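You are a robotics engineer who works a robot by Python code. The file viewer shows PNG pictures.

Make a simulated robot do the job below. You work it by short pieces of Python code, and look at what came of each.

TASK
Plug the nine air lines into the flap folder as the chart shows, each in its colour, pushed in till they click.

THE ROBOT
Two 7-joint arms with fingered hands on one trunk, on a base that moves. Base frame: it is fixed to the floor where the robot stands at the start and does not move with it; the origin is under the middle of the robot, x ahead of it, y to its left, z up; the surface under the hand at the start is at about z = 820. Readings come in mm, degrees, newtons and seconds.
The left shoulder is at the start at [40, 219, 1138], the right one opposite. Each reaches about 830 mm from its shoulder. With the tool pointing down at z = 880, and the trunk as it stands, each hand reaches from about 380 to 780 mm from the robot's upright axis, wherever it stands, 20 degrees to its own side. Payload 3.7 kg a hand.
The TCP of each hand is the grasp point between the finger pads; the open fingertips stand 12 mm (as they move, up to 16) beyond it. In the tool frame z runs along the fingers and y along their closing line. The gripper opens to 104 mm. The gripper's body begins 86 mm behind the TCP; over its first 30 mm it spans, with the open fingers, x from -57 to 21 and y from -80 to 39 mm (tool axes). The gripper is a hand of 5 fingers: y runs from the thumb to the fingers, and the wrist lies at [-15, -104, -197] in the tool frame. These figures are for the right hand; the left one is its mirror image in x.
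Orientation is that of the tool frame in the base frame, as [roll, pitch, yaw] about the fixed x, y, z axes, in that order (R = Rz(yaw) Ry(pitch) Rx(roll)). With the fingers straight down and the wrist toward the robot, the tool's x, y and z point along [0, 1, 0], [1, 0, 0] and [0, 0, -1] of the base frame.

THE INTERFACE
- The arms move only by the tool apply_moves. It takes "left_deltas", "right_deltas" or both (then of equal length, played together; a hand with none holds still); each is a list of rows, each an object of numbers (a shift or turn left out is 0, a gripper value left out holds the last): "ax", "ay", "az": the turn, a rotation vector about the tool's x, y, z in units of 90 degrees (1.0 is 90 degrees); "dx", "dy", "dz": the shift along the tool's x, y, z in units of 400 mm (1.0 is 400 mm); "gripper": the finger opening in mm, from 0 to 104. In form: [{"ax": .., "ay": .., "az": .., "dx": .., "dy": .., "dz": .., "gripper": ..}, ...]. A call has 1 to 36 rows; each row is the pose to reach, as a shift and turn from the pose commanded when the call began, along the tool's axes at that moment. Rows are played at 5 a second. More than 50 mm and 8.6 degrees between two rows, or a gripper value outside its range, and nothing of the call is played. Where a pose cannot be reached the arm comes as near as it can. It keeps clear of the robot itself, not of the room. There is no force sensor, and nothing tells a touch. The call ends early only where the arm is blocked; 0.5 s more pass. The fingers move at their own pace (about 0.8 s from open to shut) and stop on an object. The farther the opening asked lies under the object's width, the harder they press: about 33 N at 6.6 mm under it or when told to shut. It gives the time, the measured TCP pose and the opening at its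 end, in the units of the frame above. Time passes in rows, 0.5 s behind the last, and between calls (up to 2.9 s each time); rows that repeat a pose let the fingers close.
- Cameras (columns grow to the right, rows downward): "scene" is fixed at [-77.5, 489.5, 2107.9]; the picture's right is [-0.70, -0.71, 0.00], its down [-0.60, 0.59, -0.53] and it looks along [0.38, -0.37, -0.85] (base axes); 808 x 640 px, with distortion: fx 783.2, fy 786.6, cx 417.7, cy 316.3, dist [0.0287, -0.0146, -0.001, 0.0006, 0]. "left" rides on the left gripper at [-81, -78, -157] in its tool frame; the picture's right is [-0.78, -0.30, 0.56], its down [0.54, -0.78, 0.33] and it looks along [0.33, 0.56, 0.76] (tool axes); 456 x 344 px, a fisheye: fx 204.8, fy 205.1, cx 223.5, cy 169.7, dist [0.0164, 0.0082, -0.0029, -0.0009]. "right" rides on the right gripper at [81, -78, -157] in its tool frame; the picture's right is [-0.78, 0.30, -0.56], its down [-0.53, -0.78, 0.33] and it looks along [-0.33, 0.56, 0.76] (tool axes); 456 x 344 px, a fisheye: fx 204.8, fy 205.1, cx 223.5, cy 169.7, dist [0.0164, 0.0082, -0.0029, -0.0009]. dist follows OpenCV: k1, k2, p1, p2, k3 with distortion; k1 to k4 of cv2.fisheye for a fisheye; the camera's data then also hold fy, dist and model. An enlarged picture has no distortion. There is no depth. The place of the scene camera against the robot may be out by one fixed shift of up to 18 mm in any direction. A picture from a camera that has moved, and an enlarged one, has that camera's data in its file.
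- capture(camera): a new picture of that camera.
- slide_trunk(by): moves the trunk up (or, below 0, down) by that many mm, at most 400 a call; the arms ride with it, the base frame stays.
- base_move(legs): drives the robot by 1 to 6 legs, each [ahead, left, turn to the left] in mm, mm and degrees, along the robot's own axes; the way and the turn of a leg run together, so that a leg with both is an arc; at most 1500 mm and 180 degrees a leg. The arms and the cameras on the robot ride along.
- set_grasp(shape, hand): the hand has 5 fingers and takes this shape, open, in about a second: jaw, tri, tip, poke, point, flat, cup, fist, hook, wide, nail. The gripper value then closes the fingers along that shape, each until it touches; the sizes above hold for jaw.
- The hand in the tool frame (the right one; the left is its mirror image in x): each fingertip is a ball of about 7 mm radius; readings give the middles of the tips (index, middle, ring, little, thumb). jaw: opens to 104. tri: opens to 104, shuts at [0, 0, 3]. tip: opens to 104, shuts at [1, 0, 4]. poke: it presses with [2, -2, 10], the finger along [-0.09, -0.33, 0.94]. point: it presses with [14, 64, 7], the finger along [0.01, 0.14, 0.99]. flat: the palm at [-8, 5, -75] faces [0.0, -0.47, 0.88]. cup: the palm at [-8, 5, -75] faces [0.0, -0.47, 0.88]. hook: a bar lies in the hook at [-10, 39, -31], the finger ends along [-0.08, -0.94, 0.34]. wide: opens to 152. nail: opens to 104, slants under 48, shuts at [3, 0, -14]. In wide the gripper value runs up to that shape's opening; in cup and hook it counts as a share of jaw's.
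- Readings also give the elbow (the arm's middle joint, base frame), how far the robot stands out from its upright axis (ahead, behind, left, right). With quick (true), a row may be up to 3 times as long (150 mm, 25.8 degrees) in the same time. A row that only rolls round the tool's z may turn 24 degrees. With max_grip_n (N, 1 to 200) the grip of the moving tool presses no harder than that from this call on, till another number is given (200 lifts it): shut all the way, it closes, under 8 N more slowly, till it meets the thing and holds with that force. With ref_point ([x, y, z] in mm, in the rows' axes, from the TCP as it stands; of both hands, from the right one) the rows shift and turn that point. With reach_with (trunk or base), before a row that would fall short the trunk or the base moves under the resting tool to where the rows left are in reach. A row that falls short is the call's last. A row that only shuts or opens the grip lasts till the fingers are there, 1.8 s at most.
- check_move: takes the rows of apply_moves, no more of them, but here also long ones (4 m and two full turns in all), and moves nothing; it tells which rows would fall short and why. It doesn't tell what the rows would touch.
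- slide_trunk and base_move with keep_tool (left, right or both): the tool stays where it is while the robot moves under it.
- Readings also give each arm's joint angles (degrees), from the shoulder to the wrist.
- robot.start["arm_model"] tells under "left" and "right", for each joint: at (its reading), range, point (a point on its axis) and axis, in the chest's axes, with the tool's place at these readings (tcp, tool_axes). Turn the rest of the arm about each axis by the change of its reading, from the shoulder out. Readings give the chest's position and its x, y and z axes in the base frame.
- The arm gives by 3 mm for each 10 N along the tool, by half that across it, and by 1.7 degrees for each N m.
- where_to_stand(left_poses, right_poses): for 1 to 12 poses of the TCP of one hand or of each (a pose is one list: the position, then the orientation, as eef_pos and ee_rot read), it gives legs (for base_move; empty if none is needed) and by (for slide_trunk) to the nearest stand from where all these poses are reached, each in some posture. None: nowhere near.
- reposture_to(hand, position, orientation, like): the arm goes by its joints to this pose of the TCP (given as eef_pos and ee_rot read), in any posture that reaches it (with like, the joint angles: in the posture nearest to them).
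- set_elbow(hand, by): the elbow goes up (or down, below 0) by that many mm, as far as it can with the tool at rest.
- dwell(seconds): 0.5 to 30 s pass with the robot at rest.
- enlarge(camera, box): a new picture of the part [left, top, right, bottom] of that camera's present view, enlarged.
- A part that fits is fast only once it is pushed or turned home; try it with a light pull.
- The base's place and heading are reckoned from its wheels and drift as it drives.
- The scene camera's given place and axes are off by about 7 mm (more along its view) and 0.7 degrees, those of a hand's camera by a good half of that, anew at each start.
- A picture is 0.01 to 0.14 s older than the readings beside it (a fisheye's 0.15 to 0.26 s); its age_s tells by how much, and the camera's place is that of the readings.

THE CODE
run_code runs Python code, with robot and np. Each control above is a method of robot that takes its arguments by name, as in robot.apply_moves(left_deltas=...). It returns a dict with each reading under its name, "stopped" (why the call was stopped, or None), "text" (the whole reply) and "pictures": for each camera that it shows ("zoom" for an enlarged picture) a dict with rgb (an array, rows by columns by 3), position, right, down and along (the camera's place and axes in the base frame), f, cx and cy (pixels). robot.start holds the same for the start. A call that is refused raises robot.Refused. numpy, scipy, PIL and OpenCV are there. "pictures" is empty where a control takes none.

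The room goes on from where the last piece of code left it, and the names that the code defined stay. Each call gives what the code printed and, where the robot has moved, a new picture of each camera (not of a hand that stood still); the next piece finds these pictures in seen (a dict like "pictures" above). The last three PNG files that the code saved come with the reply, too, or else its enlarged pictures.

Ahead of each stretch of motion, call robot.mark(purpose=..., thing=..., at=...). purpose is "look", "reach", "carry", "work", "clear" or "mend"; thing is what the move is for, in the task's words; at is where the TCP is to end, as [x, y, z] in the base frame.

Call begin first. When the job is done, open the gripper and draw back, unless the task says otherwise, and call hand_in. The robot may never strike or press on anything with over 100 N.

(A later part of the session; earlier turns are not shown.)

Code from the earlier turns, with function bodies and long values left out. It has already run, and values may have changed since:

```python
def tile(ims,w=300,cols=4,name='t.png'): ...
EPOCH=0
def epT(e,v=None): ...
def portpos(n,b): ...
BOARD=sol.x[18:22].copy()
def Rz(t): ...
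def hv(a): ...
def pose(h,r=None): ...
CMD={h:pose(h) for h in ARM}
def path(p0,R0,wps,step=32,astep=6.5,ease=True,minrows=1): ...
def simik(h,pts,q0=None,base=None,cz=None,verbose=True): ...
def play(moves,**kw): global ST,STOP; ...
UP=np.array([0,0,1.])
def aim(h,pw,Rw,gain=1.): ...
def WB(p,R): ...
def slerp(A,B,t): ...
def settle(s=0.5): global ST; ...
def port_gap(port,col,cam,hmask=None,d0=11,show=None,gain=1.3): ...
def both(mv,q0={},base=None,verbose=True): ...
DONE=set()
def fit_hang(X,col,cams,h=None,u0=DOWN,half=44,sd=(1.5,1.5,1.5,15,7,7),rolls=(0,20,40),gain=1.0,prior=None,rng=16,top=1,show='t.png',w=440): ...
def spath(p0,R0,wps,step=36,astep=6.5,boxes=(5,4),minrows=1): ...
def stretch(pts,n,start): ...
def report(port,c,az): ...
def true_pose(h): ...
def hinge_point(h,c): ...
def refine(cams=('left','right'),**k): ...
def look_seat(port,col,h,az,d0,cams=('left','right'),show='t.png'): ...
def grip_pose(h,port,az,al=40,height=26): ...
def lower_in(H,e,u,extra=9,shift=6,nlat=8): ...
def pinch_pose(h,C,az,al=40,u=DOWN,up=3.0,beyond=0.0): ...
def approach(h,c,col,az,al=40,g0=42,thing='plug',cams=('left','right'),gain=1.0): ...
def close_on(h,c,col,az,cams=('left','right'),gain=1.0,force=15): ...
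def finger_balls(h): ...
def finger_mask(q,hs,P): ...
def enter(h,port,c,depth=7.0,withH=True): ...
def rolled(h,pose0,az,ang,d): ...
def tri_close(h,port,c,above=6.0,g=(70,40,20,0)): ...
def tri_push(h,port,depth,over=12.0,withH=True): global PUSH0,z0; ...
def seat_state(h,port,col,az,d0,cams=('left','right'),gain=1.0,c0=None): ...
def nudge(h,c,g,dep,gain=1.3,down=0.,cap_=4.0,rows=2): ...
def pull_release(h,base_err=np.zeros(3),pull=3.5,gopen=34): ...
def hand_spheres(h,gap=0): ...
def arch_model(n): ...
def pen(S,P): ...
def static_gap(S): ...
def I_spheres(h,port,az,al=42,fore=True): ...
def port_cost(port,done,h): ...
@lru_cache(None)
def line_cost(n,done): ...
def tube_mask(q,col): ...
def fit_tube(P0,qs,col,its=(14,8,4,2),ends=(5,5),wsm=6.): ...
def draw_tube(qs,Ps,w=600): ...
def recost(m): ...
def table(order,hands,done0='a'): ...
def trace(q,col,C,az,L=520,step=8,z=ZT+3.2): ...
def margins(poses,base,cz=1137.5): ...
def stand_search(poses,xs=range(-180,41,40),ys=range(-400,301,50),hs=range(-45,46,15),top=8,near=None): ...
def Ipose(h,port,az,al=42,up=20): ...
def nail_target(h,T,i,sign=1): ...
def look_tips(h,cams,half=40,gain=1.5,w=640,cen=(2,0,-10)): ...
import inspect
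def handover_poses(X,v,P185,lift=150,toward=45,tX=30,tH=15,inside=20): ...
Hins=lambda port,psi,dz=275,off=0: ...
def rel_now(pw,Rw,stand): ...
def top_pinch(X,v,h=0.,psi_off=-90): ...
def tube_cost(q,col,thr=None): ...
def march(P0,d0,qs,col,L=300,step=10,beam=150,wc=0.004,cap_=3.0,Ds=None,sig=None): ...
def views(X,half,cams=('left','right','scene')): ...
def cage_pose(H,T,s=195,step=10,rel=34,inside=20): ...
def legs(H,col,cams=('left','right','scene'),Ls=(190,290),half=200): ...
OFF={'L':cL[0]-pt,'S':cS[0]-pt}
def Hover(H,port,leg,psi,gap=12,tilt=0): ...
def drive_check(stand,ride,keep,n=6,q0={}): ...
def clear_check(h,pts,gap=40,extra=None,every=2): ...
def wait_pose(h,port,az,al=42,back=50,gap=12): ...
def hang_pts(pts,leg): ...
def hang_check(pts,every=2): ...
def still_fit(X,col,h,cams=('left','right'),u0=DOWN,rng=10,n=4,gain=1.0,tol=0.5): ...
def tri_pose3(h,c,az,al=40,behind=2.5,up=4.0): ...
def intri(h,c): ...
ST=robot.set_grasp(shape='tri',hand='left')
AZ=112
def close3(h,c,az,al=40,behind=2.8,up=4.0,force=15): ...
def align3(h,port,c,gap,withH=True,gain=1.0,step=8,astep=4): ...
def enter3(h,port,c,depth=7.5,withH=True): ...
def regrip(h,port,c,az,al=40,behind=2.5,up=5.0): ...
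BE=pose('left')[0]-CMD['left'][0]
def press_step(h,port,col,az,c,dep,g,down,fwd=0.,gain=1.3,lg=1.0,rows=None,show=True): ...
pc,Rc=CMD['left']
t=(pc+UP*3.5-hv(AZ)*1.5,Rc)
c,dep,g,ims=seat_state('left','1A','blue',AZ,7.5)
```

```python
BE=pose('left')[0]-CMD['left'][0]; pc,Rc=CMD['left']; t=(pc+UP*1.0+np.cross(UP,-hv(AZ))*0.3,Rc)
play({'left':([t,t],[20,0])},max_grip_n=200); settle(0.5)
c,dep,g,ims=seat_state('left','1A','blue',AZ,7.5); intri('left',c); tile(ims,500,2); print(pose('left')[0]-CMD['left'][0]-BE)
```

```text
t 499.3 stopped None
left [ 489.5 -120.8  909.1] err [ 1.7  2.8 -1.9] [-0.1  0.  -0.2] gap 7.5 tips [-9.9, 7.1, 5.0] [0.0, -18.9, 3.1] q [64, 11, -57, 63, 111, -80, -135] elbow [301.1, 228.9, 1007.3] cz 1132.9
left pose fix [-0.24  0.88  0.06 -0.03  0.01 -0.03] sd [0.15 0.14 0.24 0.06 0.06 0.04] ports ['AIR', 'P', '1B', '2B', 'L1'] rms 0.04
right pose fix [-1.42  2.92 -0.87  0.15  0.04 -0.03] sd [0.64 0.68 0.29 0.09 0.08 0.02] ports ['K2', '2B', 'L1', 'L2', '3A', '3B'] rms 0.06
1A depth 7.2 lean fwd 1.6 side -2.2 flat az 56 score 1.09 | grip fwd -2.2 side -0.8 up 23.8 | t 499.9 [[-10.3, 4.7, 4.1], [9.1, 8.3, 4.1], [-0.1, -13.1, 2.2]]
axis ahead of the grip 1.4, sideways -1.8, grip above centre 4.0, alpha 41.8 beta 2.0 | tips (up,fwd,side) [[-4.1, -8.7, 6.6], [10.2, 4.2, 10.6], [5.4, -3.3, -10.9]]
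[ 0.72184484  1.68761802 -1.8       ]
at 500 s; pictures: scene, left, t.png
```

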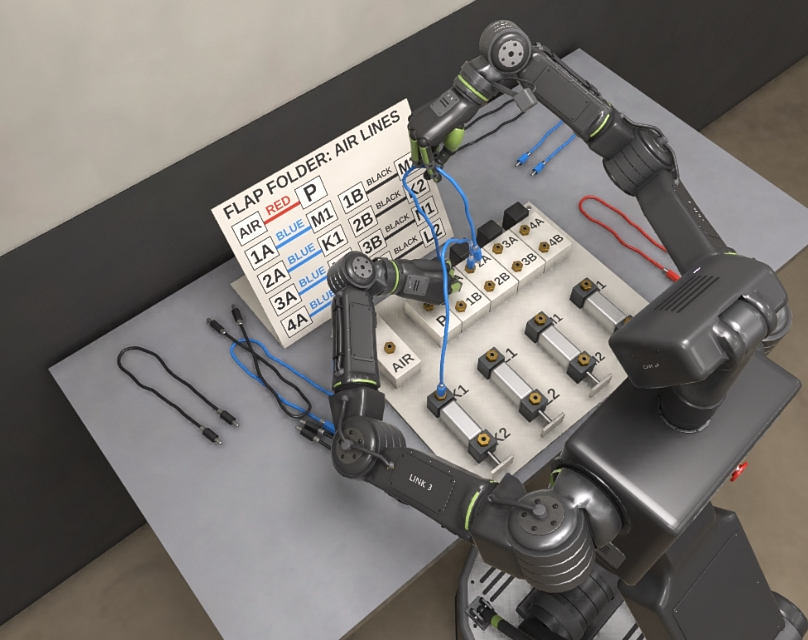

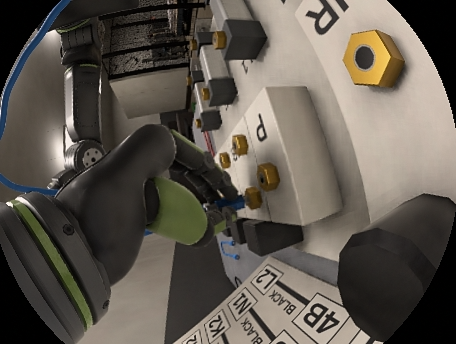

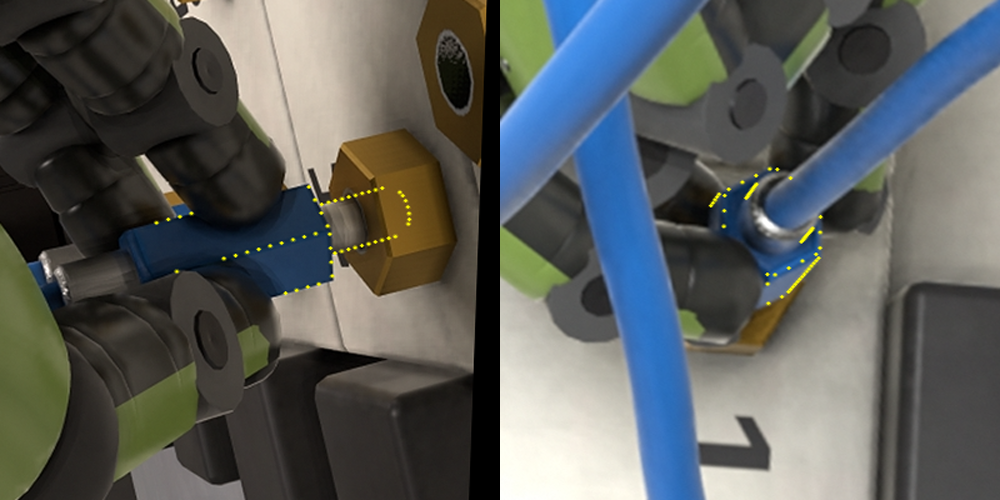

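```python
c,dep,g=press_step('left','1A','blue',AZ,c,dep,g,8.0,gain=0.7,fwd=1.0); intri('left',c)
```

```text
nudge [-0.5 -0.8  0. ] down 8.0
t 501.1 stopped None
left [ 489.4 -120.   907.4] err [1.7 5.3 4.4] [-0.2 -0.1 -0.1] gap 4.3 tips [-9.0, 5.9, 3.9] [-0.4, -12.5, 2.3] q [64, 11, -57, 63, 110, -80, -135] elbow [300.5, 226.1, 1006.6] cz 1134.3
left pose fix [-0.37  0.8  -0.16  0.03  0.07 -0.01] sd [0.16 0.15 0.26 0.08 0.06 0.04] ports ['AIR', 'P', '1B', 'L1'] rms 0.02
right pose fix [-1.13  2.72 -1.24  0.08 -0.01  0.06] sd [0.61 0.64 0.29 0.08 0.08 0.02] ports ['K2', '2B', 'L1', 'L2', '3A', '3B'] rms 0.09
1A depth 8.8 lean fwd 0.1 side -0.3 flat az 59 score 1.09 | grip fwd -1.7 side -1.6 up 21.6 | t 501.1 [[-9.0, 5.9, 3.9], [9.4, 8.7, 3.9], [-0.4, -12.5, 2.3]]
lag [0.  1.4 5.9]
axis ahead of the grip 1.7, sideways -1.8, grip above centre 3.4, alpha 40.0 beta 0.3 | tips (up,fwd,side) [[-3.7, -8.0, 8.0], [10.4, 3.8, 10.8], [4.0, -3.7, -10.4]]
at 501 s; pictures: scene, t.png
```

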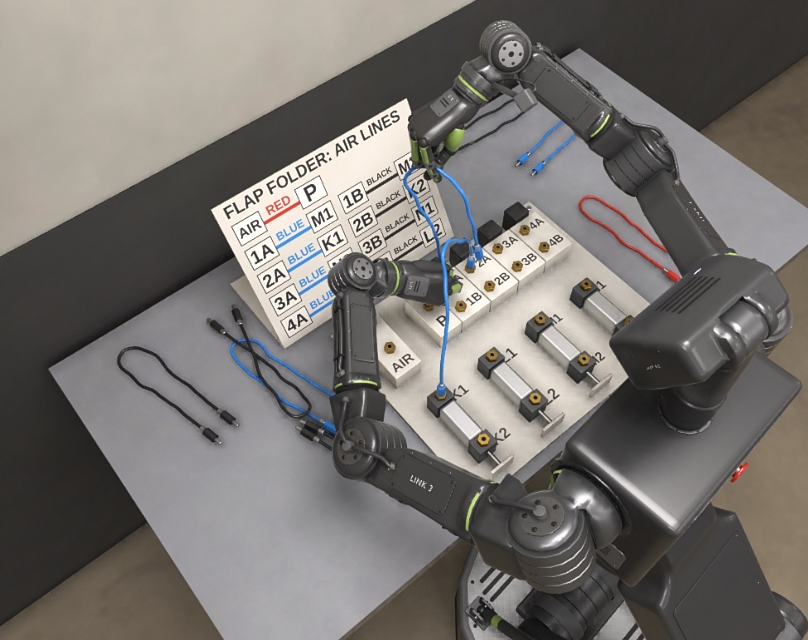

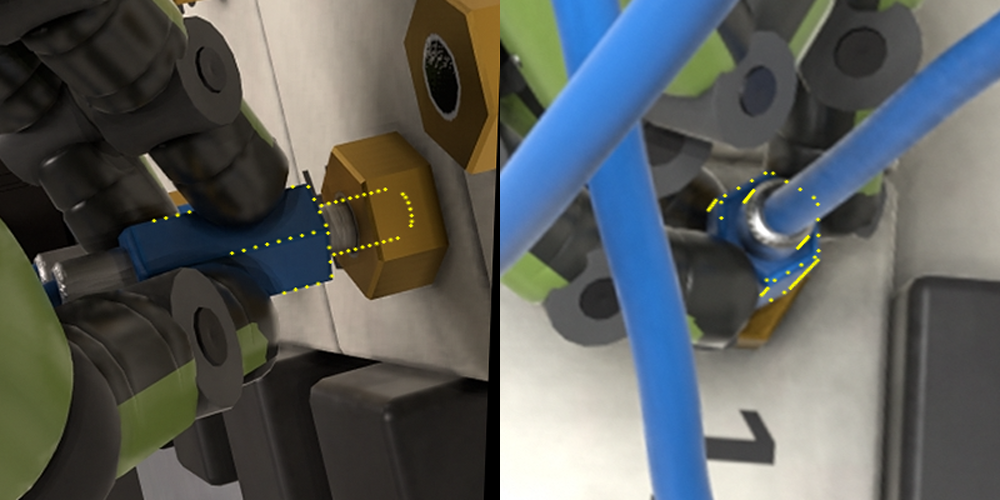

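```python
src=inspect.getsource(play).replace('>12]','>TOL]'); TOL=17; exec(src)
c,dep,g=press_step('left','1A','blue',AZ,c,dep,g,7.0,gain=0.7,fwd=0.7); intri('left',c)
```

```text
nudge [-0.1 -0.1  0. ] down 7.0
t 502.4 stopped None
left [ 489.7 -120.7  902.2] err [1.8 5.3 6.2] [-0.3 -0.2 -0.2] gap 4.6 tips [-8.3, 5.1, 2.2] [-0.4, -12.5, 2.3] q [64, 11, -57, 62, 110, -80, -136] elbow [295.7, 223.4, 1002.0] cz 1134.3
left pose fix [ 0.06  0.09 -0.74  0.06 -0.02  0.02] sd [0.27 0.18 0.41 0.1  0.12 0.07] ports ['AIR', '1B'] rms 0.02
right pose fix [-1.    3.07 -1.13  0.03  0.01  0.07] sd [0.56 0.58 0.25 0.08 0.07 0.02] ports ['1B', 'K2', '2B', 'L1', 'L2', '3A', '3B', 'M1'] rms 0.08
1A depth 14.0 lean fwd 0.2 side -0.6 flat az 59 score 1.00 | grip fwd -1.8 side -1.5 up 15.9 | t 502.4 [[-8.3, 5.1, 2.2], [9.4, 8.7, 3.9], [-0.4, -12.5, 2.3]]
lag [0.1 1.4 7.7]
axis ahead of the grip 1.7, sideways -1.8, grip above centre 2.9, alpha 40.0 beta 0.5 | tips (up,fwd,side) [[-2.6, -8.9, 7.1], [9.9, 3.8, 10.9], [3.6, -3.8, -10.4]]
at 503 s; pictures: scene, left, t.png
```

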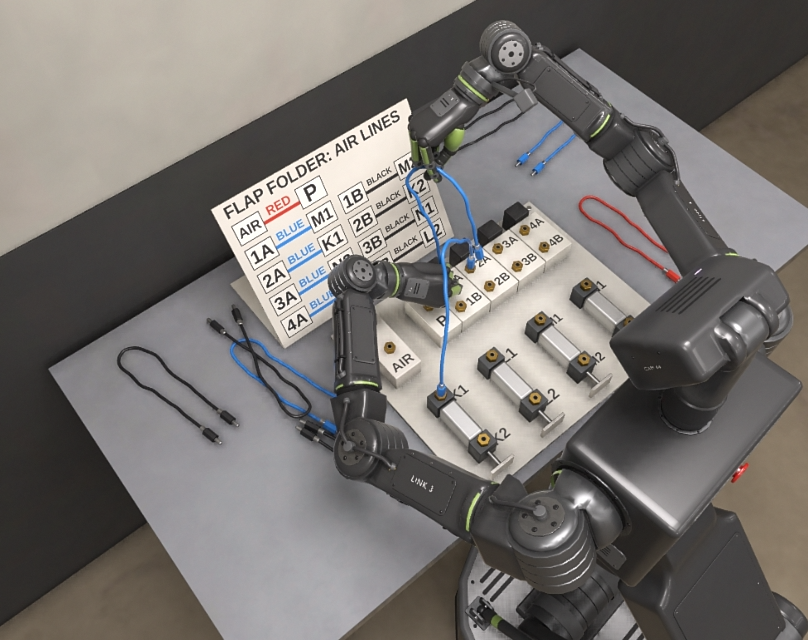

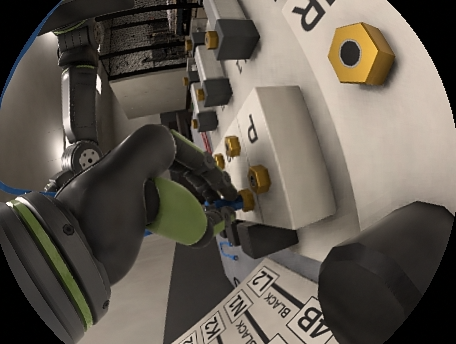

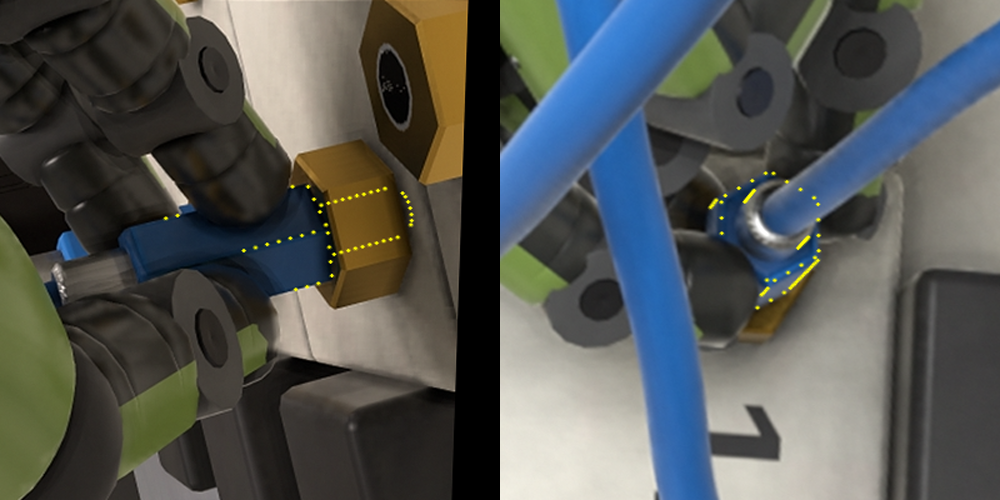

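```python
pull_release('left',BE); settle(0.5); refine(('left',)); ims=[]; gap=port_gap('1A','blue','left','left',d0=13,show=ims); tile(ims,600,1)
if gap<0.5: DONE.add('1A')
pt,Rt=true_pose('right'); cS,qs,i2=fit_hang(pt+Rz(np.radians(100))@OFF['S'],'blue',('right','scene'),show=None,rng=22,w=330); print(cS[0]-pt); tile(ims+i2,500,3)
```

```text
t 504.6 stopped None
left [ 489.7 -120.1  904.4] err [ 1.7  4.5 -1.3] [-0.1 -0.2  0.1] gap 34.7 tips [-10.8, 26.4, 2.8] [-0.3, -26.8, 3.3] q [64, 11, -57, 63, 110, -80, -135] elbow [298.1, 228.0, 1002.4] cz 1133.2
left pose fix [-1.2   0.73 -0.25 -0.04  0.06  0.01] sd [0.16 0.15 0.26 0.08 0.06 0.05] ports ['AIR', 'P', '1B', 'L1'] rms 0.06
1A left barrel front over port 0.01 tilt [-2.1  2.1] score 1.80 [np.float64(0.0), np.float64(0.0), np.float64(0.0), np.float64(0.0)]
score 1.123 C [ 436.  -162.6 1006.6] u [-0.12  -0.164 -0.979] flat az 8 tip [ 432.7 -167.   980.2] coarse 0.58
score 0.750 C [ 435. -164.  999.] u [-0.034  0.045 -0.998] flat az 5 tip [ 434.1 -162.8  972. ] coarse 0.58
[ -80.05711519  -38.26903204 -154.24322145]
at 505 s; pictures: scene, left, t.png
```

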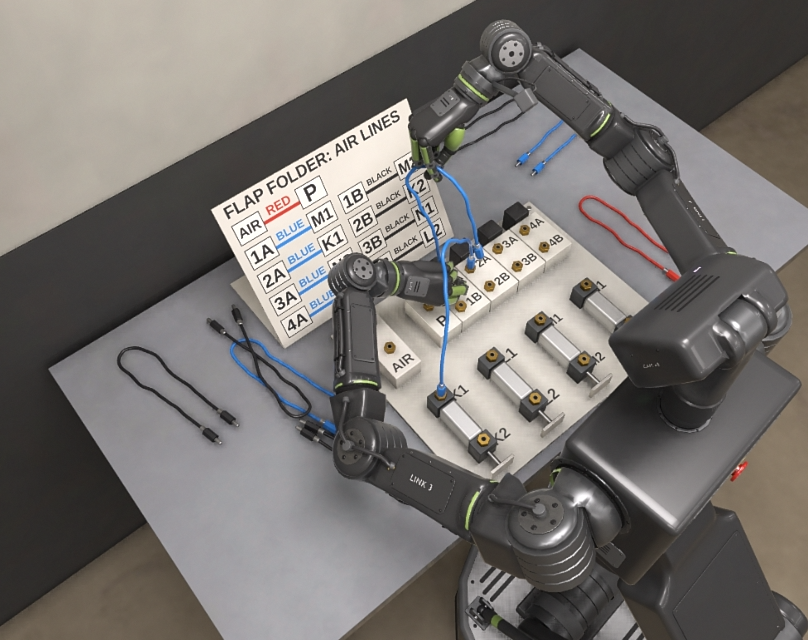

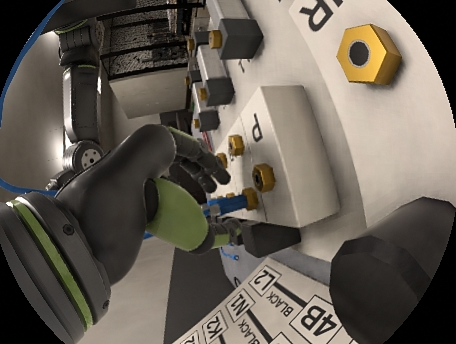

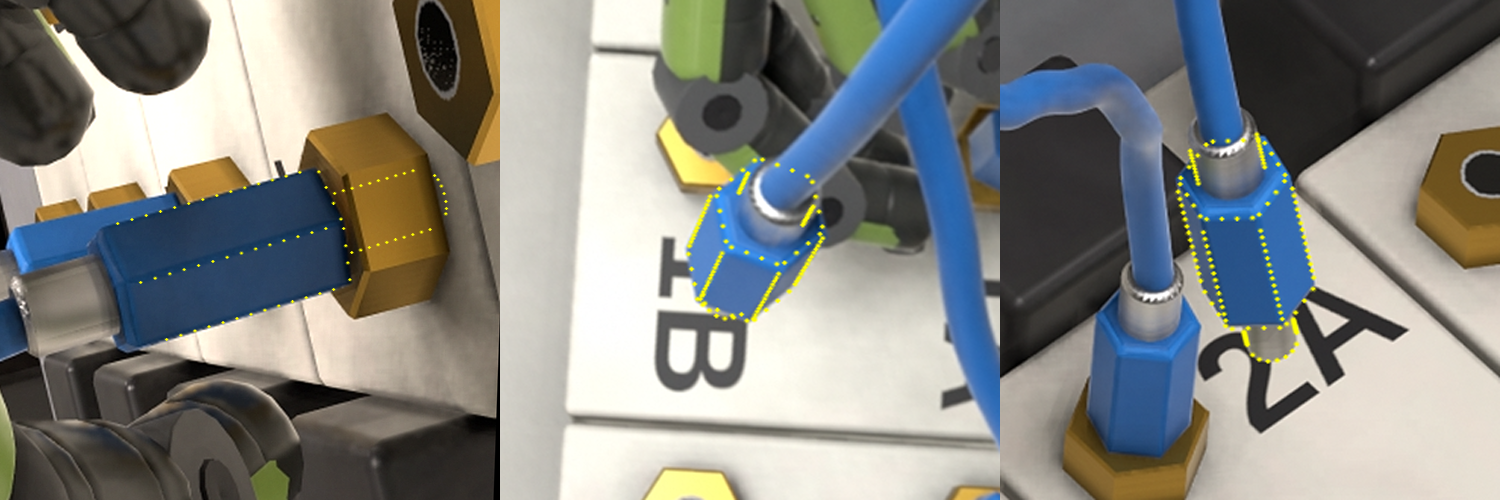

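```python
AZ=128; offS=cS[0]-pt; K=portpos('M1',BOARD)
tH=aim('right',K+UP*(27+16)-offS+cS[1]*[-10,-10,0],Rt)
pc,Rc=CMD['right']; pr=spath(pc,Rc,[(0.5*(pc+tH[0])+UP*30,Rc),tH],step=16)
pw,Rw=wait_pose('left','M1',AZ,al=40,back=50,gap=16); p0_,R0_=true_pose('left')
pl=path(*CMD['left'],[WB(p0_-R0_[:,2]*60+[12,8,0],R0_),WB(np.array([450,20,1045.]),R0_),WB(np.array([365,75,1085.]),slerp(R0_,Rw,0.4)),WB(np.array([275,0,1060.]),Rw),WB(pw-Rw[:,2]*60,Rw),WB(pw,Rw)],step=34,astep=8)
pr=[CMD['right']]*4+pr; pr=stretch(pr,len(pl),CMD['right']) if len(pr)<len(pl) else pr
both({'left':pl,'right':pr}); clear_check('left',pl,36,every=1); clear_check('right',pr,0)
```

```text
left 21 rows; min margin 6 end 20 jump 10 q [82, 25, -89, 124, 80, -33, -60] elbow [ 303.  301. 1093.]
right 22 rows; min margin 26 end 33 jump 4 q [72, 48, -42, 107, 107, -82, -9] elbow [ 233. -483. 1081.]
  arms gap 103 at row 21 spheres [21, 0] end 103
left (tube, chart/knob, lowest): [(-15, 41, 905), (-31, 61, 924), (-39, 71, 946), (-31, 84, 970), (-21, 99, 995), (-27, 120, 1012), (-40, 142, 1023), (-53, 166, 1029), (-66, 191, 1033), (-80, 215, 1033), (-82, 232, 1040), (-75, 245, 1047), (-67, 256, 1055), (-64, 263, 1048), (-68, 267, 1037), (-79, 274, 1026), (-90, 282, 1013), (-85, 289, 997), (-59, 286, 977), (-41, 268, 962), (-34, 258, 955)]
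right (tube, chart/knob, lowest): [(-92, 223, 1104), (-92, 223, 1104), (-89, 226, 1103), (-78, 234, 1098), (-58, 249, 1090), (-33, 266, 1079), (-6, 275, 1064), (2, 276, 1046), (-1, 274, 1031), (9, 272, 1023), (8, 272, 1021)]
at 505 s; pictures: none, as the robot has not moved
```

```python
for AZ in(118,128,138):
  for via in([275,0,1060.],[320,-20,1075.]):
    pw,Rw=wait_pose('left','M1',AZ,al=40,back=50,gap=16)
    pl=path(*CMD['left'],[WB(p0_-R0_[:,2]*60+[12,8,0],R0_),WB(np.array([450,20,1045.]),R0_),WB(np.array([385,60,1090.]),slerp(R0_,Rw,0.4)),WB(np.array(via),Rw),WB(pw-Rw[:,2]*40,Rw),WB(pw,Rw)],step=34,astep=8)
    print(AZ,via); simik('left',pl+[WB(*Ipose('left','M1',AZ,40)[1:])])
```

```text
118 [275, 0, 1060.0]
left 22 rows; margins [35, 34, 33, 31, 30, 29, 28, 28, 29, 28, 29, 26, 19, 14, 14, 15, 16, 19, 21, 25, 26, 29] maxjump 12 q [ 61.  17. -75. 107.  92. -49. -94.] elbow [283. 259. 989.]
118 [320, -20, 1075.0]
left 21 rows; margins [35, 34, 33, 31, 30, 29, 28, 29, 29, 28, 28, 29, 25, 22, 20, 19, 19, 21, 25, 27, 37] maxjump 10 q [ 77.  19. -93. 107. 106. -33. -98.] elbow [ 309.  268. 1065.]
128 [275, 0, 1060.0]
left 22 rows; margins [35, 34, 33, 31, 30, 29, 28, 30, 30, 30, 29, 21, 13, 8, 7, 8, 9, 11, 14, 18, 20, 30] maxjump 10 q [ 77.  20. -94. 114.  79. -29. -67.] elbow [ 307.  271. 1061.]
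128 [320, -20, 1075.0]
left 21 rows; margins [35, 34, 33, 31, 30, 29, 28, 30, 29, 31, 29, 23, 18, 15, 13, 11, 12, 14, 18, 20, 30] maxjump 10 q [ 73.  20. -90. 114.  78. -32. -69.] elbow [ 303.  271. 1045.]
138 [275, 0, 1060.0]
left 22 rows; margins [35, 34, 33, 31, 30, 29, 29, 32, 31, 33, 24, 14, 6, 1, 1, 1, 3, 5, 9, 13, 15, 25] maxjump 14 q [ 62.  18. -81. 119.  55. -44. -51.] elbow [283. 262. 990.]
138 [320, -20, 1075.0]
left 21 rows; margins [35, 34, 32, 31, 30, 29, 29, 32, 31, 32, 23, 16, 11, 8, 6, 5, 6, 8, 12, 15, 25] maxjump 14 q [ 68.  19. -87. 119.  54. -38. -44.] elbow [ 297.  266. 1022.]
at 505 s; pictures: none, as the robot has not moved
```

```python
AZ=124; pw,Rw=wait_pose('left','M1',AZ,al=40,back=50,gap=16)
pl=path(*CMD['left'],[WB(p0_-R0_[:,2]*60+[12,8,0],R0_),WB(np.array([450,20,1045.]),R0_),WB(np.array([385,60,1090.]),slerp(R0_,Rw,0.4)),WB(np.array([315,-20,1075.]),Rw),WB(pw-Rw[:,2]*40,Rw),WB(pw,Rw)],step=34,astep=8)
both({'left':pl,'right':pr}); clear_check('left',pl,36,every=2)
robot.mark(purpose='carry',thing='second blue plug to port M1',at=pr[-1][0].tolist())
play({'left':(pl,36),'right':(pr,None)}); settle(1.0)
c=still_fit(K+UP*43,'blue','left',u0=cS[1],rng=26); report('M1',c,AZ)
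```

```text
left 20 rows; min margin 14 end 22 jump 9 q [82, 26, -88, 122, 91, -33, -73] elbow [ 302.  303. 1095.]
right 22 rows; min margin 26 end 33 jump 4 q [72, 48, -42, 107, 107, -82, -9] elbow [ 233. -483. 1081.]
  arms gap 97 at row 21 spheres [21, 0] end 97
left (tube, chart/knob, lowest): [(-31, 61, 924), (-31, 82, 968), (-27, 116, 1010), (-50, 166, 1031), (-67, 213, 1034), (-43, 232, 1047), (-45, 251, 1053), (-71, 267, 1018), (-58, 273, 976), (-33, 248, 955)]
t 510.0 stopped None
left [ 290.3 -162.2  962.7] err [ 0.4  4.2 -1.9] [-0.2 -0.2  0. ] gap 37.1 tips [-7.7, 25.2, 3.9] [-0.1, -26.2, 2.6] q [64, 23, -69, 122, 84, -52, -74] elbow [281.9, 294.1, 1001.3] cz 1129.1
right [ 395.2 -160.1 1080.4] err [ 0.4  1.3 -1.5] [-0.  -0.2 -0. ] gap 0.2 tips [3.6, -8.6, -1.0] [-5.0, 5.2, -3.2] q [75, 49, -45, 108, 108, -80, -9] elbow [231.4, -488.7, 1086.3] cz 1129.1
left pose fix [-0.99  0.86 -0.56 -0.02  0.04  0.03] sd [0.14 0.1  0.15 0.03 0.03 0.02] ports ['1B', '2B', 'L1', 'L2', '3A', '3B', 'M1', 'M2', '4B', 'N1', 'N2'] rms 0.02
right pose fix [-0.6   3.67 -0.05  0.04  0.07  0.02] sd [0.55 0.39 0.33 0.06 0.09 0.03] ports ['AIR', '1B', '2B', '3A', '3B', 'M1'] rms 0.06
score 0.607 C [ 304.1 -199.5  919. ] u [-0.16   0.009 -0.987] flat az 41 tip [ 299.8 -199.3  892.3] coarse 0.47
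score 0.607 C [ 304.1 -199.5  919. ] u [-0.159  0.008 -0.987] flat az 41 tip [ 299.8 -199.3  892.3] coarse 0.47
left pose fix [-1.01  0.86 -0.57 -0.02  0.03  0.03] sd [0.15 0.1  0.15 0.03 0.03 0.02] ports ['1B', '2B', 'L1', 'L2', '3B', 'M1', 'M2', '4B', 'N1', 'N2'] rms 0.02
score 0.612 C [ 303.2 -199.2  918.3] u [-0.16   0.014 -0.987] flat az 42 tip [ 298.9 -198.8  891.7] coarse 0.48
score 0.612 C [ 303.2 -199.1  918.3] u [-0.159  0.015 -0.987] flat az 42 tip [ 298.9 -198.7  891.7] coarse 0.48
score 0.612 C [ 303.2 -199.2  918.3] u [-0.161  0.016 -0.987] flat az 42 tip [ 298.8 -198.8  891.7] coarse 0.48
score 0.611 C [ 303.2 -199.2  918.3] u [-0.161  0.015 -0.987] flat az 41 tip [ 298.8 -198.8  891.6] coarse 0.48
M1 tip: forward -12.00 sideways -6.23 height 7.55 | lean forward -5.9 sideways -7.2
at 511 s; pictures: scene, right, left, t.png
```

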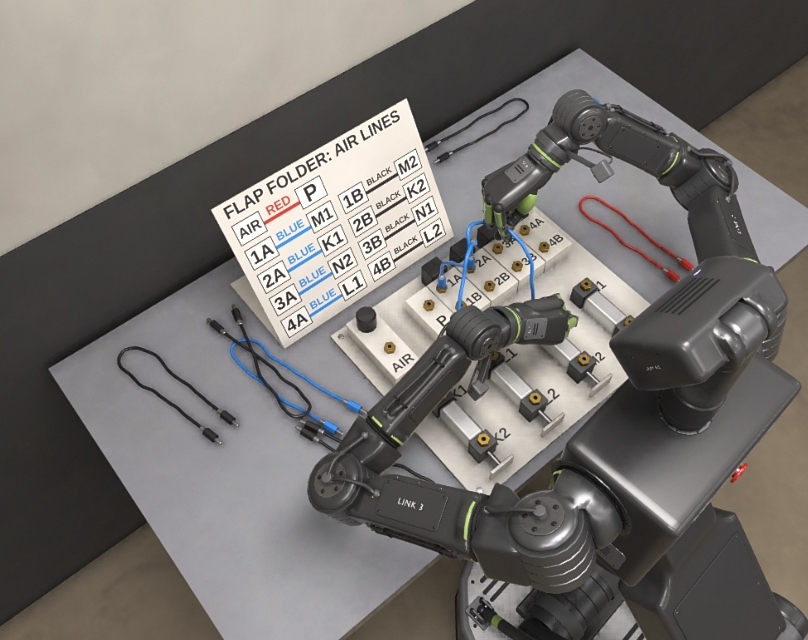

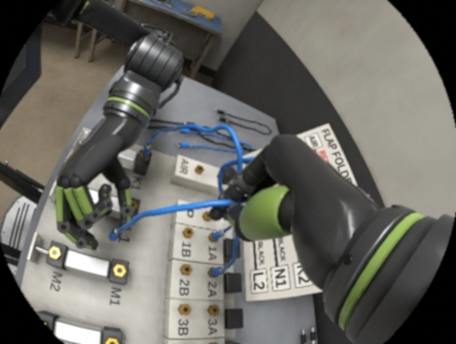

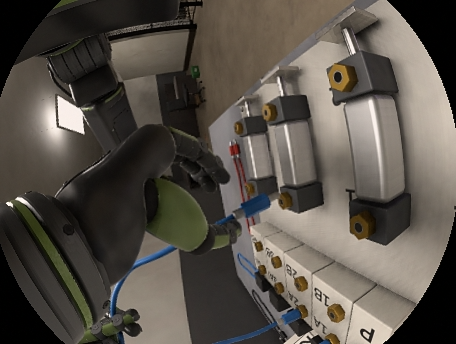

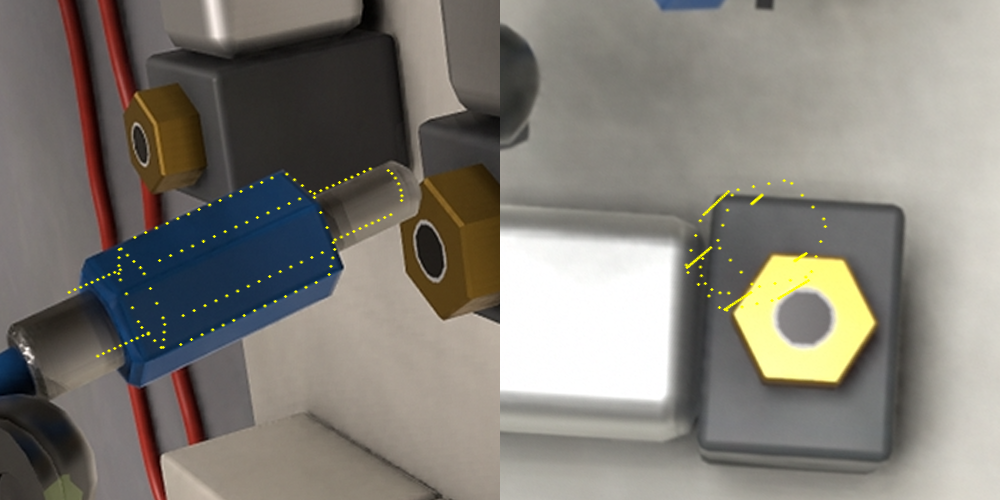

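```python
c=still_fit(np.array([297,-158,925.]),'blue','left',rng=26,n=2); report('M1',c,AZ); intri('left',c)
qs=views(np.array([400,-120,1000.]),230); tile([q['rgb'] for q in qs],520,3,'a.png')
```

```text
score 1.154 C [ 297.1 -160.9  935.2] u [-0.177  0.015 -0.984] flat az 31 tip [ 292.3 -160.5  908.6] coarse 0.71
score 1.153 C [ 297.1 -160.9  935.2] u [-0.177  0.013 -0.984] flat az 31 tip [ 292.3 -160.5  908.6] coarse 0.71
score 1.156 C [ 297.1 -160.9  935.2] u [-0.177  0.012 -0.984] flat az 30 tip [ 292.3 -160.5  908.6] coarse 0.79
score 1.156 C [ 297.1 -160.9  935.2] u [-0.178  0.013 -0.984] flat az 31 tip [ 292.3 -160.5  908.6] coarse 0.79
M1 tip: forward -47.35 sideways 9.71 height 24.51 | lean forward -6.2 sideways -8.0
axis ahead of the grip 1.3, sideways -14.4, grip above centre 24.6, alpha 33.4 beta 7.9 | tips (up,fwd,side) [[14.4, -6.1, 38.9], [28.2, 3.4, 40.2], [28.5, -3.0, -11.0]]
at 511 s; pictures: t.png, a.png
```

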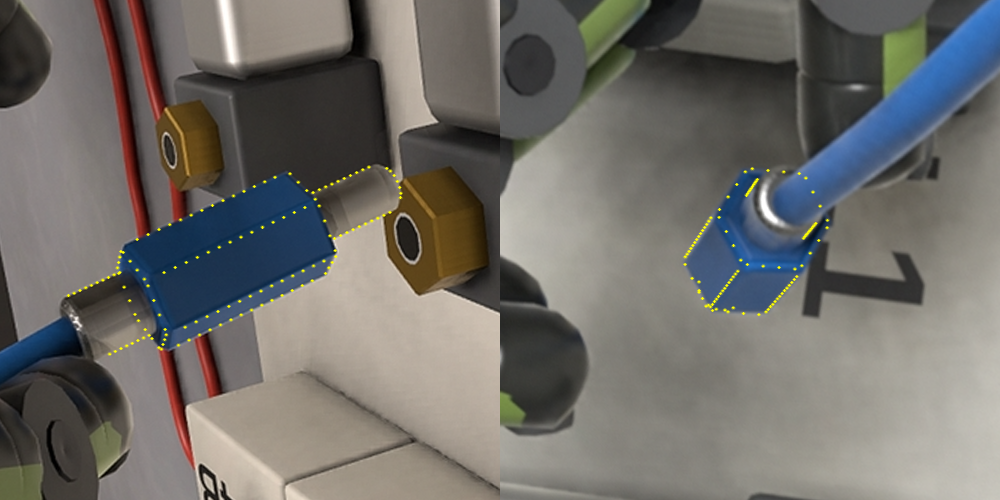

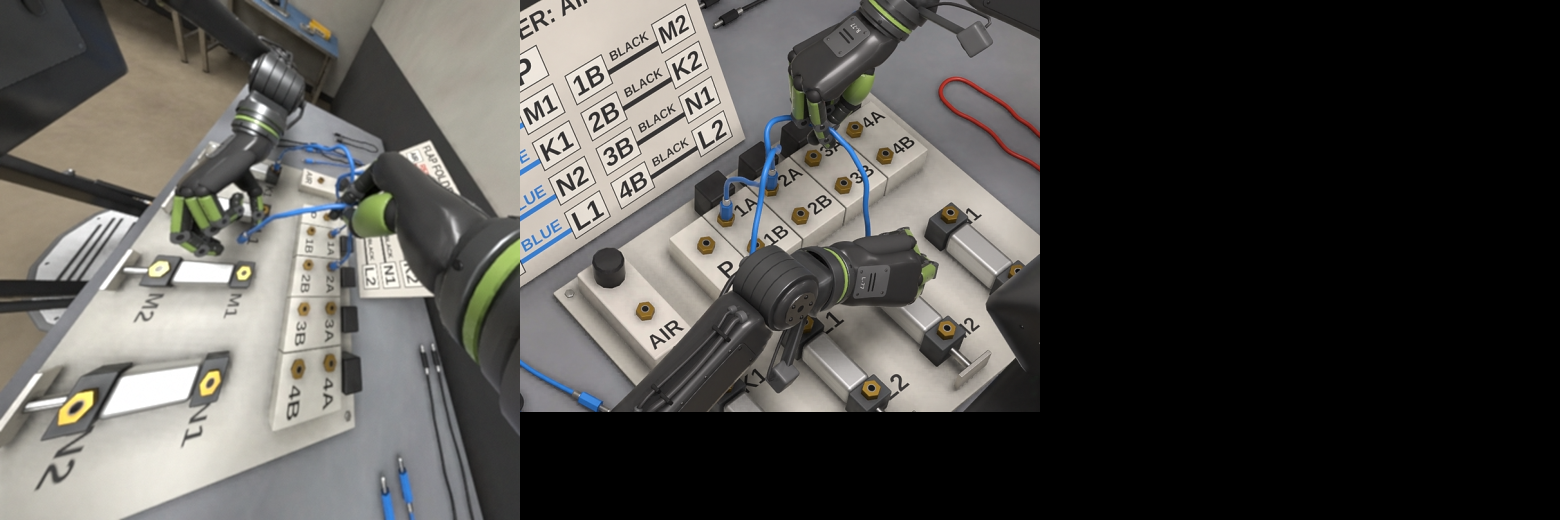

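```python
d=K+UP*(27+16)-c[0]; Re,_=epT(EPOCH); cn=(c[0]+d,)+tuple(c[1:])
tI=aim('left',*tri_pose3('left',cn,AZ,al=37,behind=0.5,up=4)); tH=(CMD['right'][0]+Re.T@d,CMD['right'][1])
pr=spath(*CMD['right'],[tH],step=25,boxes=(4,3)); pl=spath(*CMD['left'],[tI],step=25,boxes=(4,3)); both({'left':pl,'right':pr})
robot.mark(purpose='reach',thing='blue plug for M1',at=tI[0].tolist())
play({'left':(pl,32),'right':(pr,None)}); settle(0.5)
c=still_fit(cn[0],'blue','left',u0=c[1],rng=12,n=3); report('M1',c,AZ); intri('left',c)
```

```text
left 8 rows; min margin 23 end 28 jump 3 q [61, 16, -71, 108, 92, -50, -83] elbow [285. 254. 986.]
right 7 rows; min margin 35 end 35 jump 2 q [76, 56, -48, 102, 114, -80, -19] elbow [ 207. -509. 1097.]
  arms gap 88 at row 7 spheres [21, 0] end 88
t 513.4 stopped None
left [ 313.7 -199.5  931.8] err [ 1.   3.3 -2.6] [ 0.1 -0.3  0. ] gap 30.5 tips [-7.6, 22.9, 4.0] [0.6, -24.1, 2.9] q [60, 17, -69, 109, 92, -51, -83] elbow [282.1, 256.8, 983.9] cz 1129.1
right [ 407.9 -204.2 1071.9] err [-0.7  1.5 -1.9] [-0.1 -0.2 -0. ] gap 0.2 tips [3.2, -8.5, 0.0] [-5.0, 5.2, -3.2] q [72, 54, -43, 103, 111, -82, -17] elbow [213.3, -505.0, 1084.3] cz 1129.1
left pose fix [-1.05 -0.76 -0.69  0.06 -0.01 -0.03] sd [0.16 0.1  0.15 0.04 0.04 0.03] ports ['2B', 'L1', 'L2', '3B', 'M1', 'M2', 'N1'] rms 0.02
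right pose fix [ 0.18  2.67  0.06 -0.1   0.02  0.1 ] sd [0.26 0.2  0.13 0.03 0.04 0.01] ports ['AIR', 'P', 'K2', '2B', 'L2', '3A', '3B', 'M1', 'M2', '4A', '4B', 'N1', 'N2'] rms 0.05
score 1.096 C [ 309.  -199.1  927.4] u [-0.167  0.03  -0.985] flat az 37 tip [ 304.5 -198.3  900.7] coarse 0.68
score 1.096 C [ 309.  -199.1  927.4] u [-0.167  0.029 -0.985] flat az 37 tip [ 304.5 -198.3  900.8] coarse 0.68
score 1.098 C [ 309.  -199.1  927.4] u [-0.168  0.029 -0.985] flat az 38 tip [ 304.5 -198.3  900.8] coarse 0.67
score 1.097 C [ 309.  -199.1  927.4] u [-0.168  0.028 -0.985] flat az 38 tip [ 304.5 -198.4  900.8] coarse 0.67
M1 tip: forward -9.20 sideways -1.33 height 16.65 | lean forward -6.7 sideways -7.1
axis ahead of the grip -5.9, sideways -2.5, grip above centre 4.4, alpha 36.7 beta -0.6 | tips (up,fwd,side) [[-1.7, 0.9, 25.7], [11.9, 10.3, 25.7], [5.0, 4.9, -21.4]]
at 514 s; pictures: scene, right, left, t.png
```

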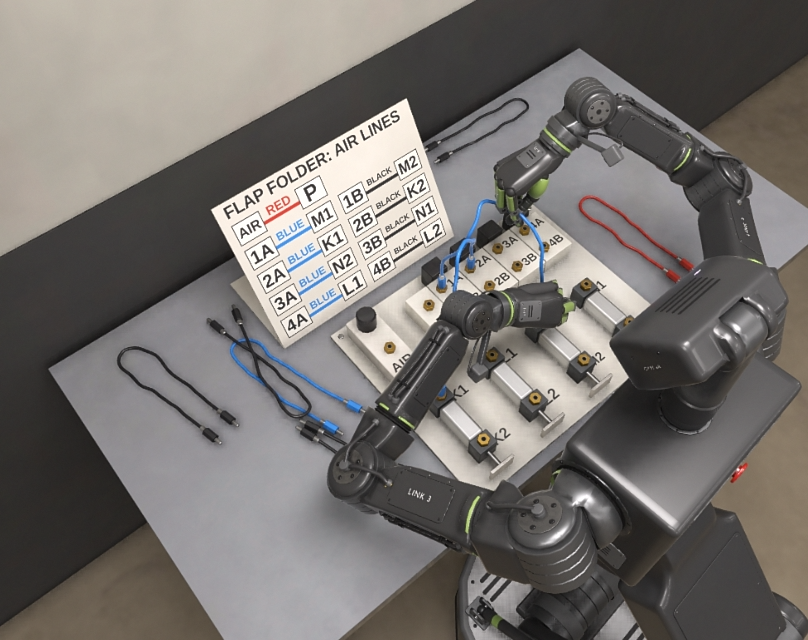

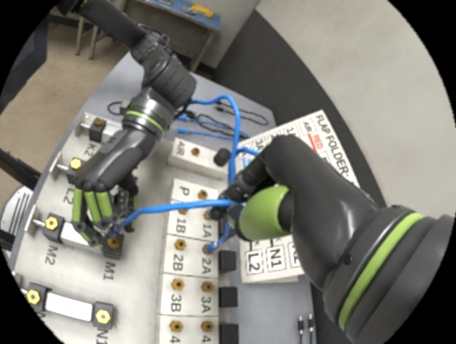

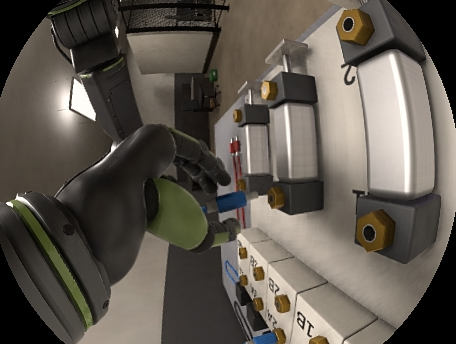

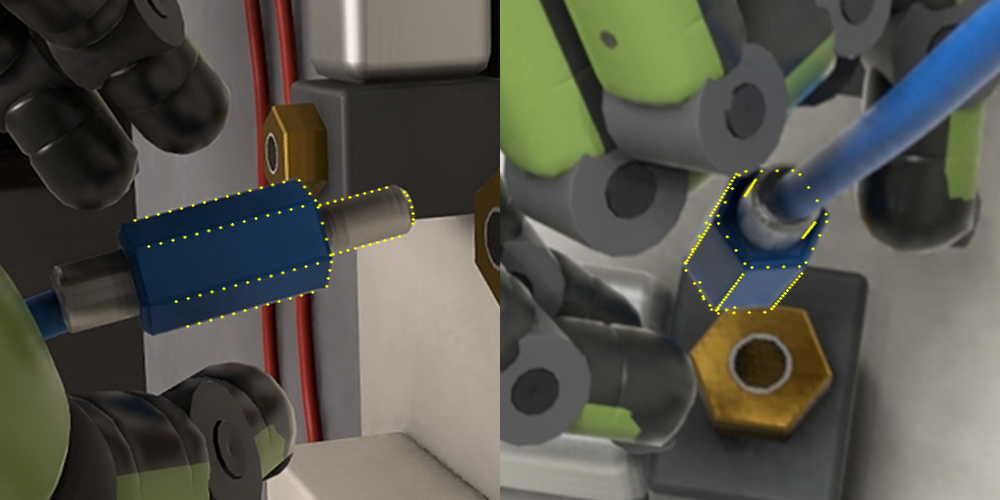

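```python
close3('left',c,AZ,al=37,behind=0.5,up=4.0)
c=still_fit(c[0],'blue','left',u0=c[1],rng=0,n=1); intri('left',c); report('M1',c,AZ); print(ST['left_finger_gap'])
```

```text
last shift [-1.5  6.7  0. ]
t 515.7 stopped None
left [ 312.4 -193.   933.5] err [ 1.2  3.1 -0.9] [ 0.1 -0.3  0. ] gap 10.0 tips [-8.8, 8.9, 3.8] [0.1, -15.1, 3.0] q [60, 18, -69, 110, 92, -51, -83] elbow [278.5, 261.1, 980.8] cz 1129.1
left pose fix [-1.1   0.17  0.46 -0.03  0.03 -0.03] sd [0.15 0.09 0.15 0.04 0.03 0.03] ports ['2B', 'L1', 'L2', '3B', 'M1', 'M2', 'N2'] rms 0.03
right pose fix [ 0.24  2.64  0.07 -0.09  0.02  0.1 ] sd [0.27 0.21 0.13 0.03 0.04 0.01] ports ['AIR', 'P', 'K2', '2B', 'L2', '3A', '3B', 'M2', '4A', '4B', 'N1', 'N2'] rms 0.06
score 0.975 C [ 309.8 -195.8  927.4] u [ 0.049 -0.009 -0.999] flat az 47 tip [ 311.1 -196.1  900.4] coarse 0.00
score 0.974 C [ 309.8 -195.8  927.4] u [ 0.049 -0.01  -0.999] flat az 47 tip [ 311.1 -196.1  900.4] coarse 0.00
axis ahead of the grip -3.7, sideways -0.4, grip above centre 3.1, alpha 45.5 beta -9.8 | tips (up,fwd,side) [[-1.4, -3.1, 12.1], [10.9, 8.7, 8.9], [1.6, 2.4, -12.0]]
M1 tip: forward -7.34 sideways 5.47 height 16.28 | lean forward 2.0 sideways 2.0
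8.7
at 524 s; pictures: scene, left, t.png
```

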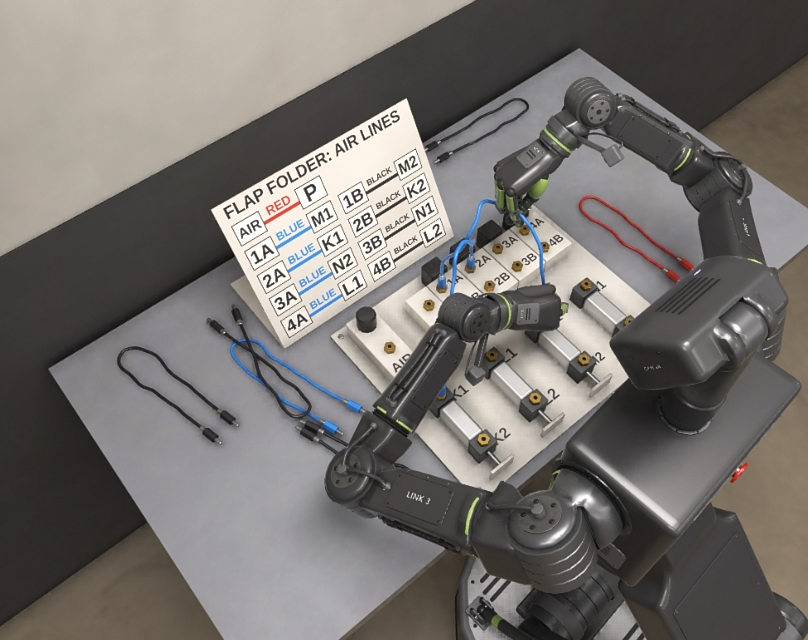

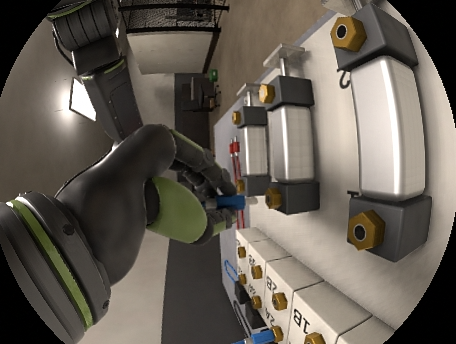

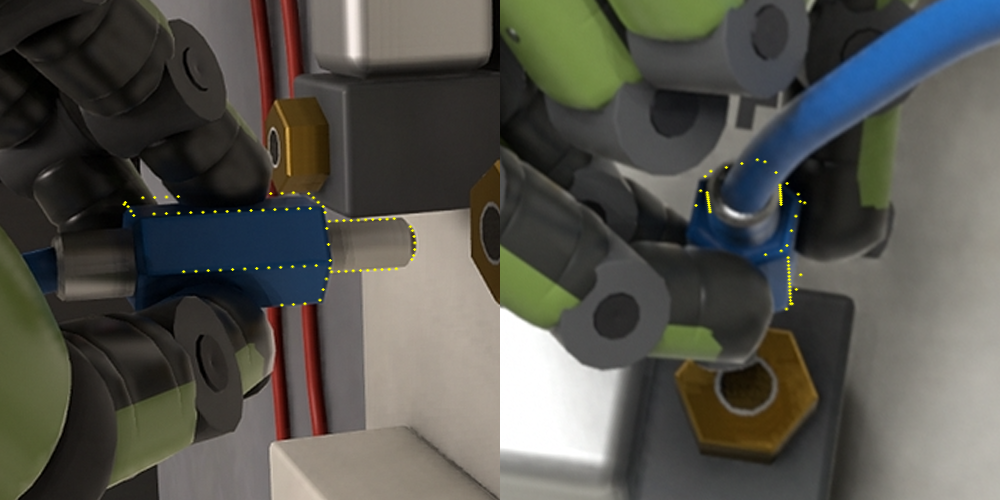

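```python
c=still_fit(c[0],'blue','left',u0=c[1],rng=0,n=1); intri('left',c); report('M1',c,AZ); print(ST['left_finger_gap'])
mv,(Cn,un)=align3('left','M1',c,3.0); both({h:v[0] for h,v in mv.items()})
robot.mark(purpose='carry',thing='blue plug over port M1',at=mv['left'][0][-1][0].tolist())
play(mv); settle(0.5)
c=still_fit(Cn,'blue','left',rng=0,n=1); intri('left',c); report('M1',c,AZ); print(ST['left_finger_gap'])
```

```text
left pose fix [-1.18  0.14  0.44 -0.03  0.02 -0.02] sd [0.17 0.11 0.18 0.05 0.04 0.04] ports ['2B', 'L1', 'L2', '3B', 'M1', 'M2'] rms 0.03
score 1.026 C [ 309.3 -195.5  927.6] u [ 0.043  0.002 -0.999] flat az 50 tip [ 310.5 -195.5  900.6] coarse 0.00
score 1.023 C [ 309.3 -195.5  927.6] u [ 0.043  0.003 -0.999] flat az 50 tip [ 310.5 -195.5  900.6] coarse 0.00
axis ahead of the grip -3.4, sideways -1.1, grip above centre 3.6, alpha 44.7 beta -9.9 | tips (up,fwd,side) [[-1.0, -3.4, 12.9], [11.4, 8.3, 9.6], [2.0, 2.1, -11.3]]
M1 tip: forward -8.23 sideways 5.24 height 16.51 | lean forward 1.2 sideways 2.1
8.7
left 4 rows; min margin 24 end 24 jump 2 q [60, 16, -71, 106, 94, -49, -85] elbow [282. 251. 978.]
right 4 rows; min margin 32 end 32 jump 1 q [70, 55, -42, 102, 111, -83, -20] elbow [ 205. -507. 1077.]
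  arms gap 90 at row 3 spheres [21, 0] end 90
t 526.9 stopped None
left [ 313.4 -202.8  919.3] err [ 0.5  2.9 -1.7] [ 0.2 -0.2 -0.2] gap 6.6 tips [-8.7, 9.3, 4.1] [0.4, -12.5, 3.3] q [58, 16, -70, 106, 93, -51, -85] elbow [278.7, 253.6, 971.0] cz 1129.1
right [ 410.1 -213.5 1059.2] err [-0.9  1.8 -1.2] [-0.  -0.2 -0. ] gap 0.2 tips [3.2, -8.5, 0.0] [-5.0, 5.2, -3.2] q [70, 55, -42, 103, 111, -82, -20] elbow [204.6, -508.6, 1077.9] cz 1129.1
left pose fix [-0.79  1.13  0.47  0.    0.1   0.01] sd [0.16 0.1  0.16 0.05 0.04 0.04] ports ['2B', 'L1', 'L2', '3B', 'M1', 'M2'] rms 0.05
right pose fix [-0.76  4.04 -1.15 -0.11  0.05  0.02] sd [0.26 0.2  0.13 0.03 0.04 0.01] ports ['AIR', 'P', 'K2', '2B', 'L2', '3A', '3B', 'M2', '4A', '4B', 'N1', 'N2'] rms 0.06
score 1.041 C [ 311.3 -209.   914.1] u [ 0.051  0.008 -0.999] flat az 52 tip [ 312.7 -208.8  887.1] coarse 0.00
score 1.040 C [ 311.3 -209.   914.1] u [ 0.051  0.012 -0.999] flat az 52 tip [ 312.6 -208.7  887.1] coarse 0.00
axis ahead of the grip -1.6, sideways -0.2, grip above centre 3.0, alpha 46.0 beta -12.5 | tips (up,fwd,side) [[-1.1, -5.1, 10.9], [11.6, 6.9, 8.1], [1.0, 0.9, -11.9]]
M1 tip: forward 4.07 sideways -0.40 height 2.99 | lean forward 1.2 sideways 2.7
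6.6
at 534 s; pictures: scene, right, left, t.png
```

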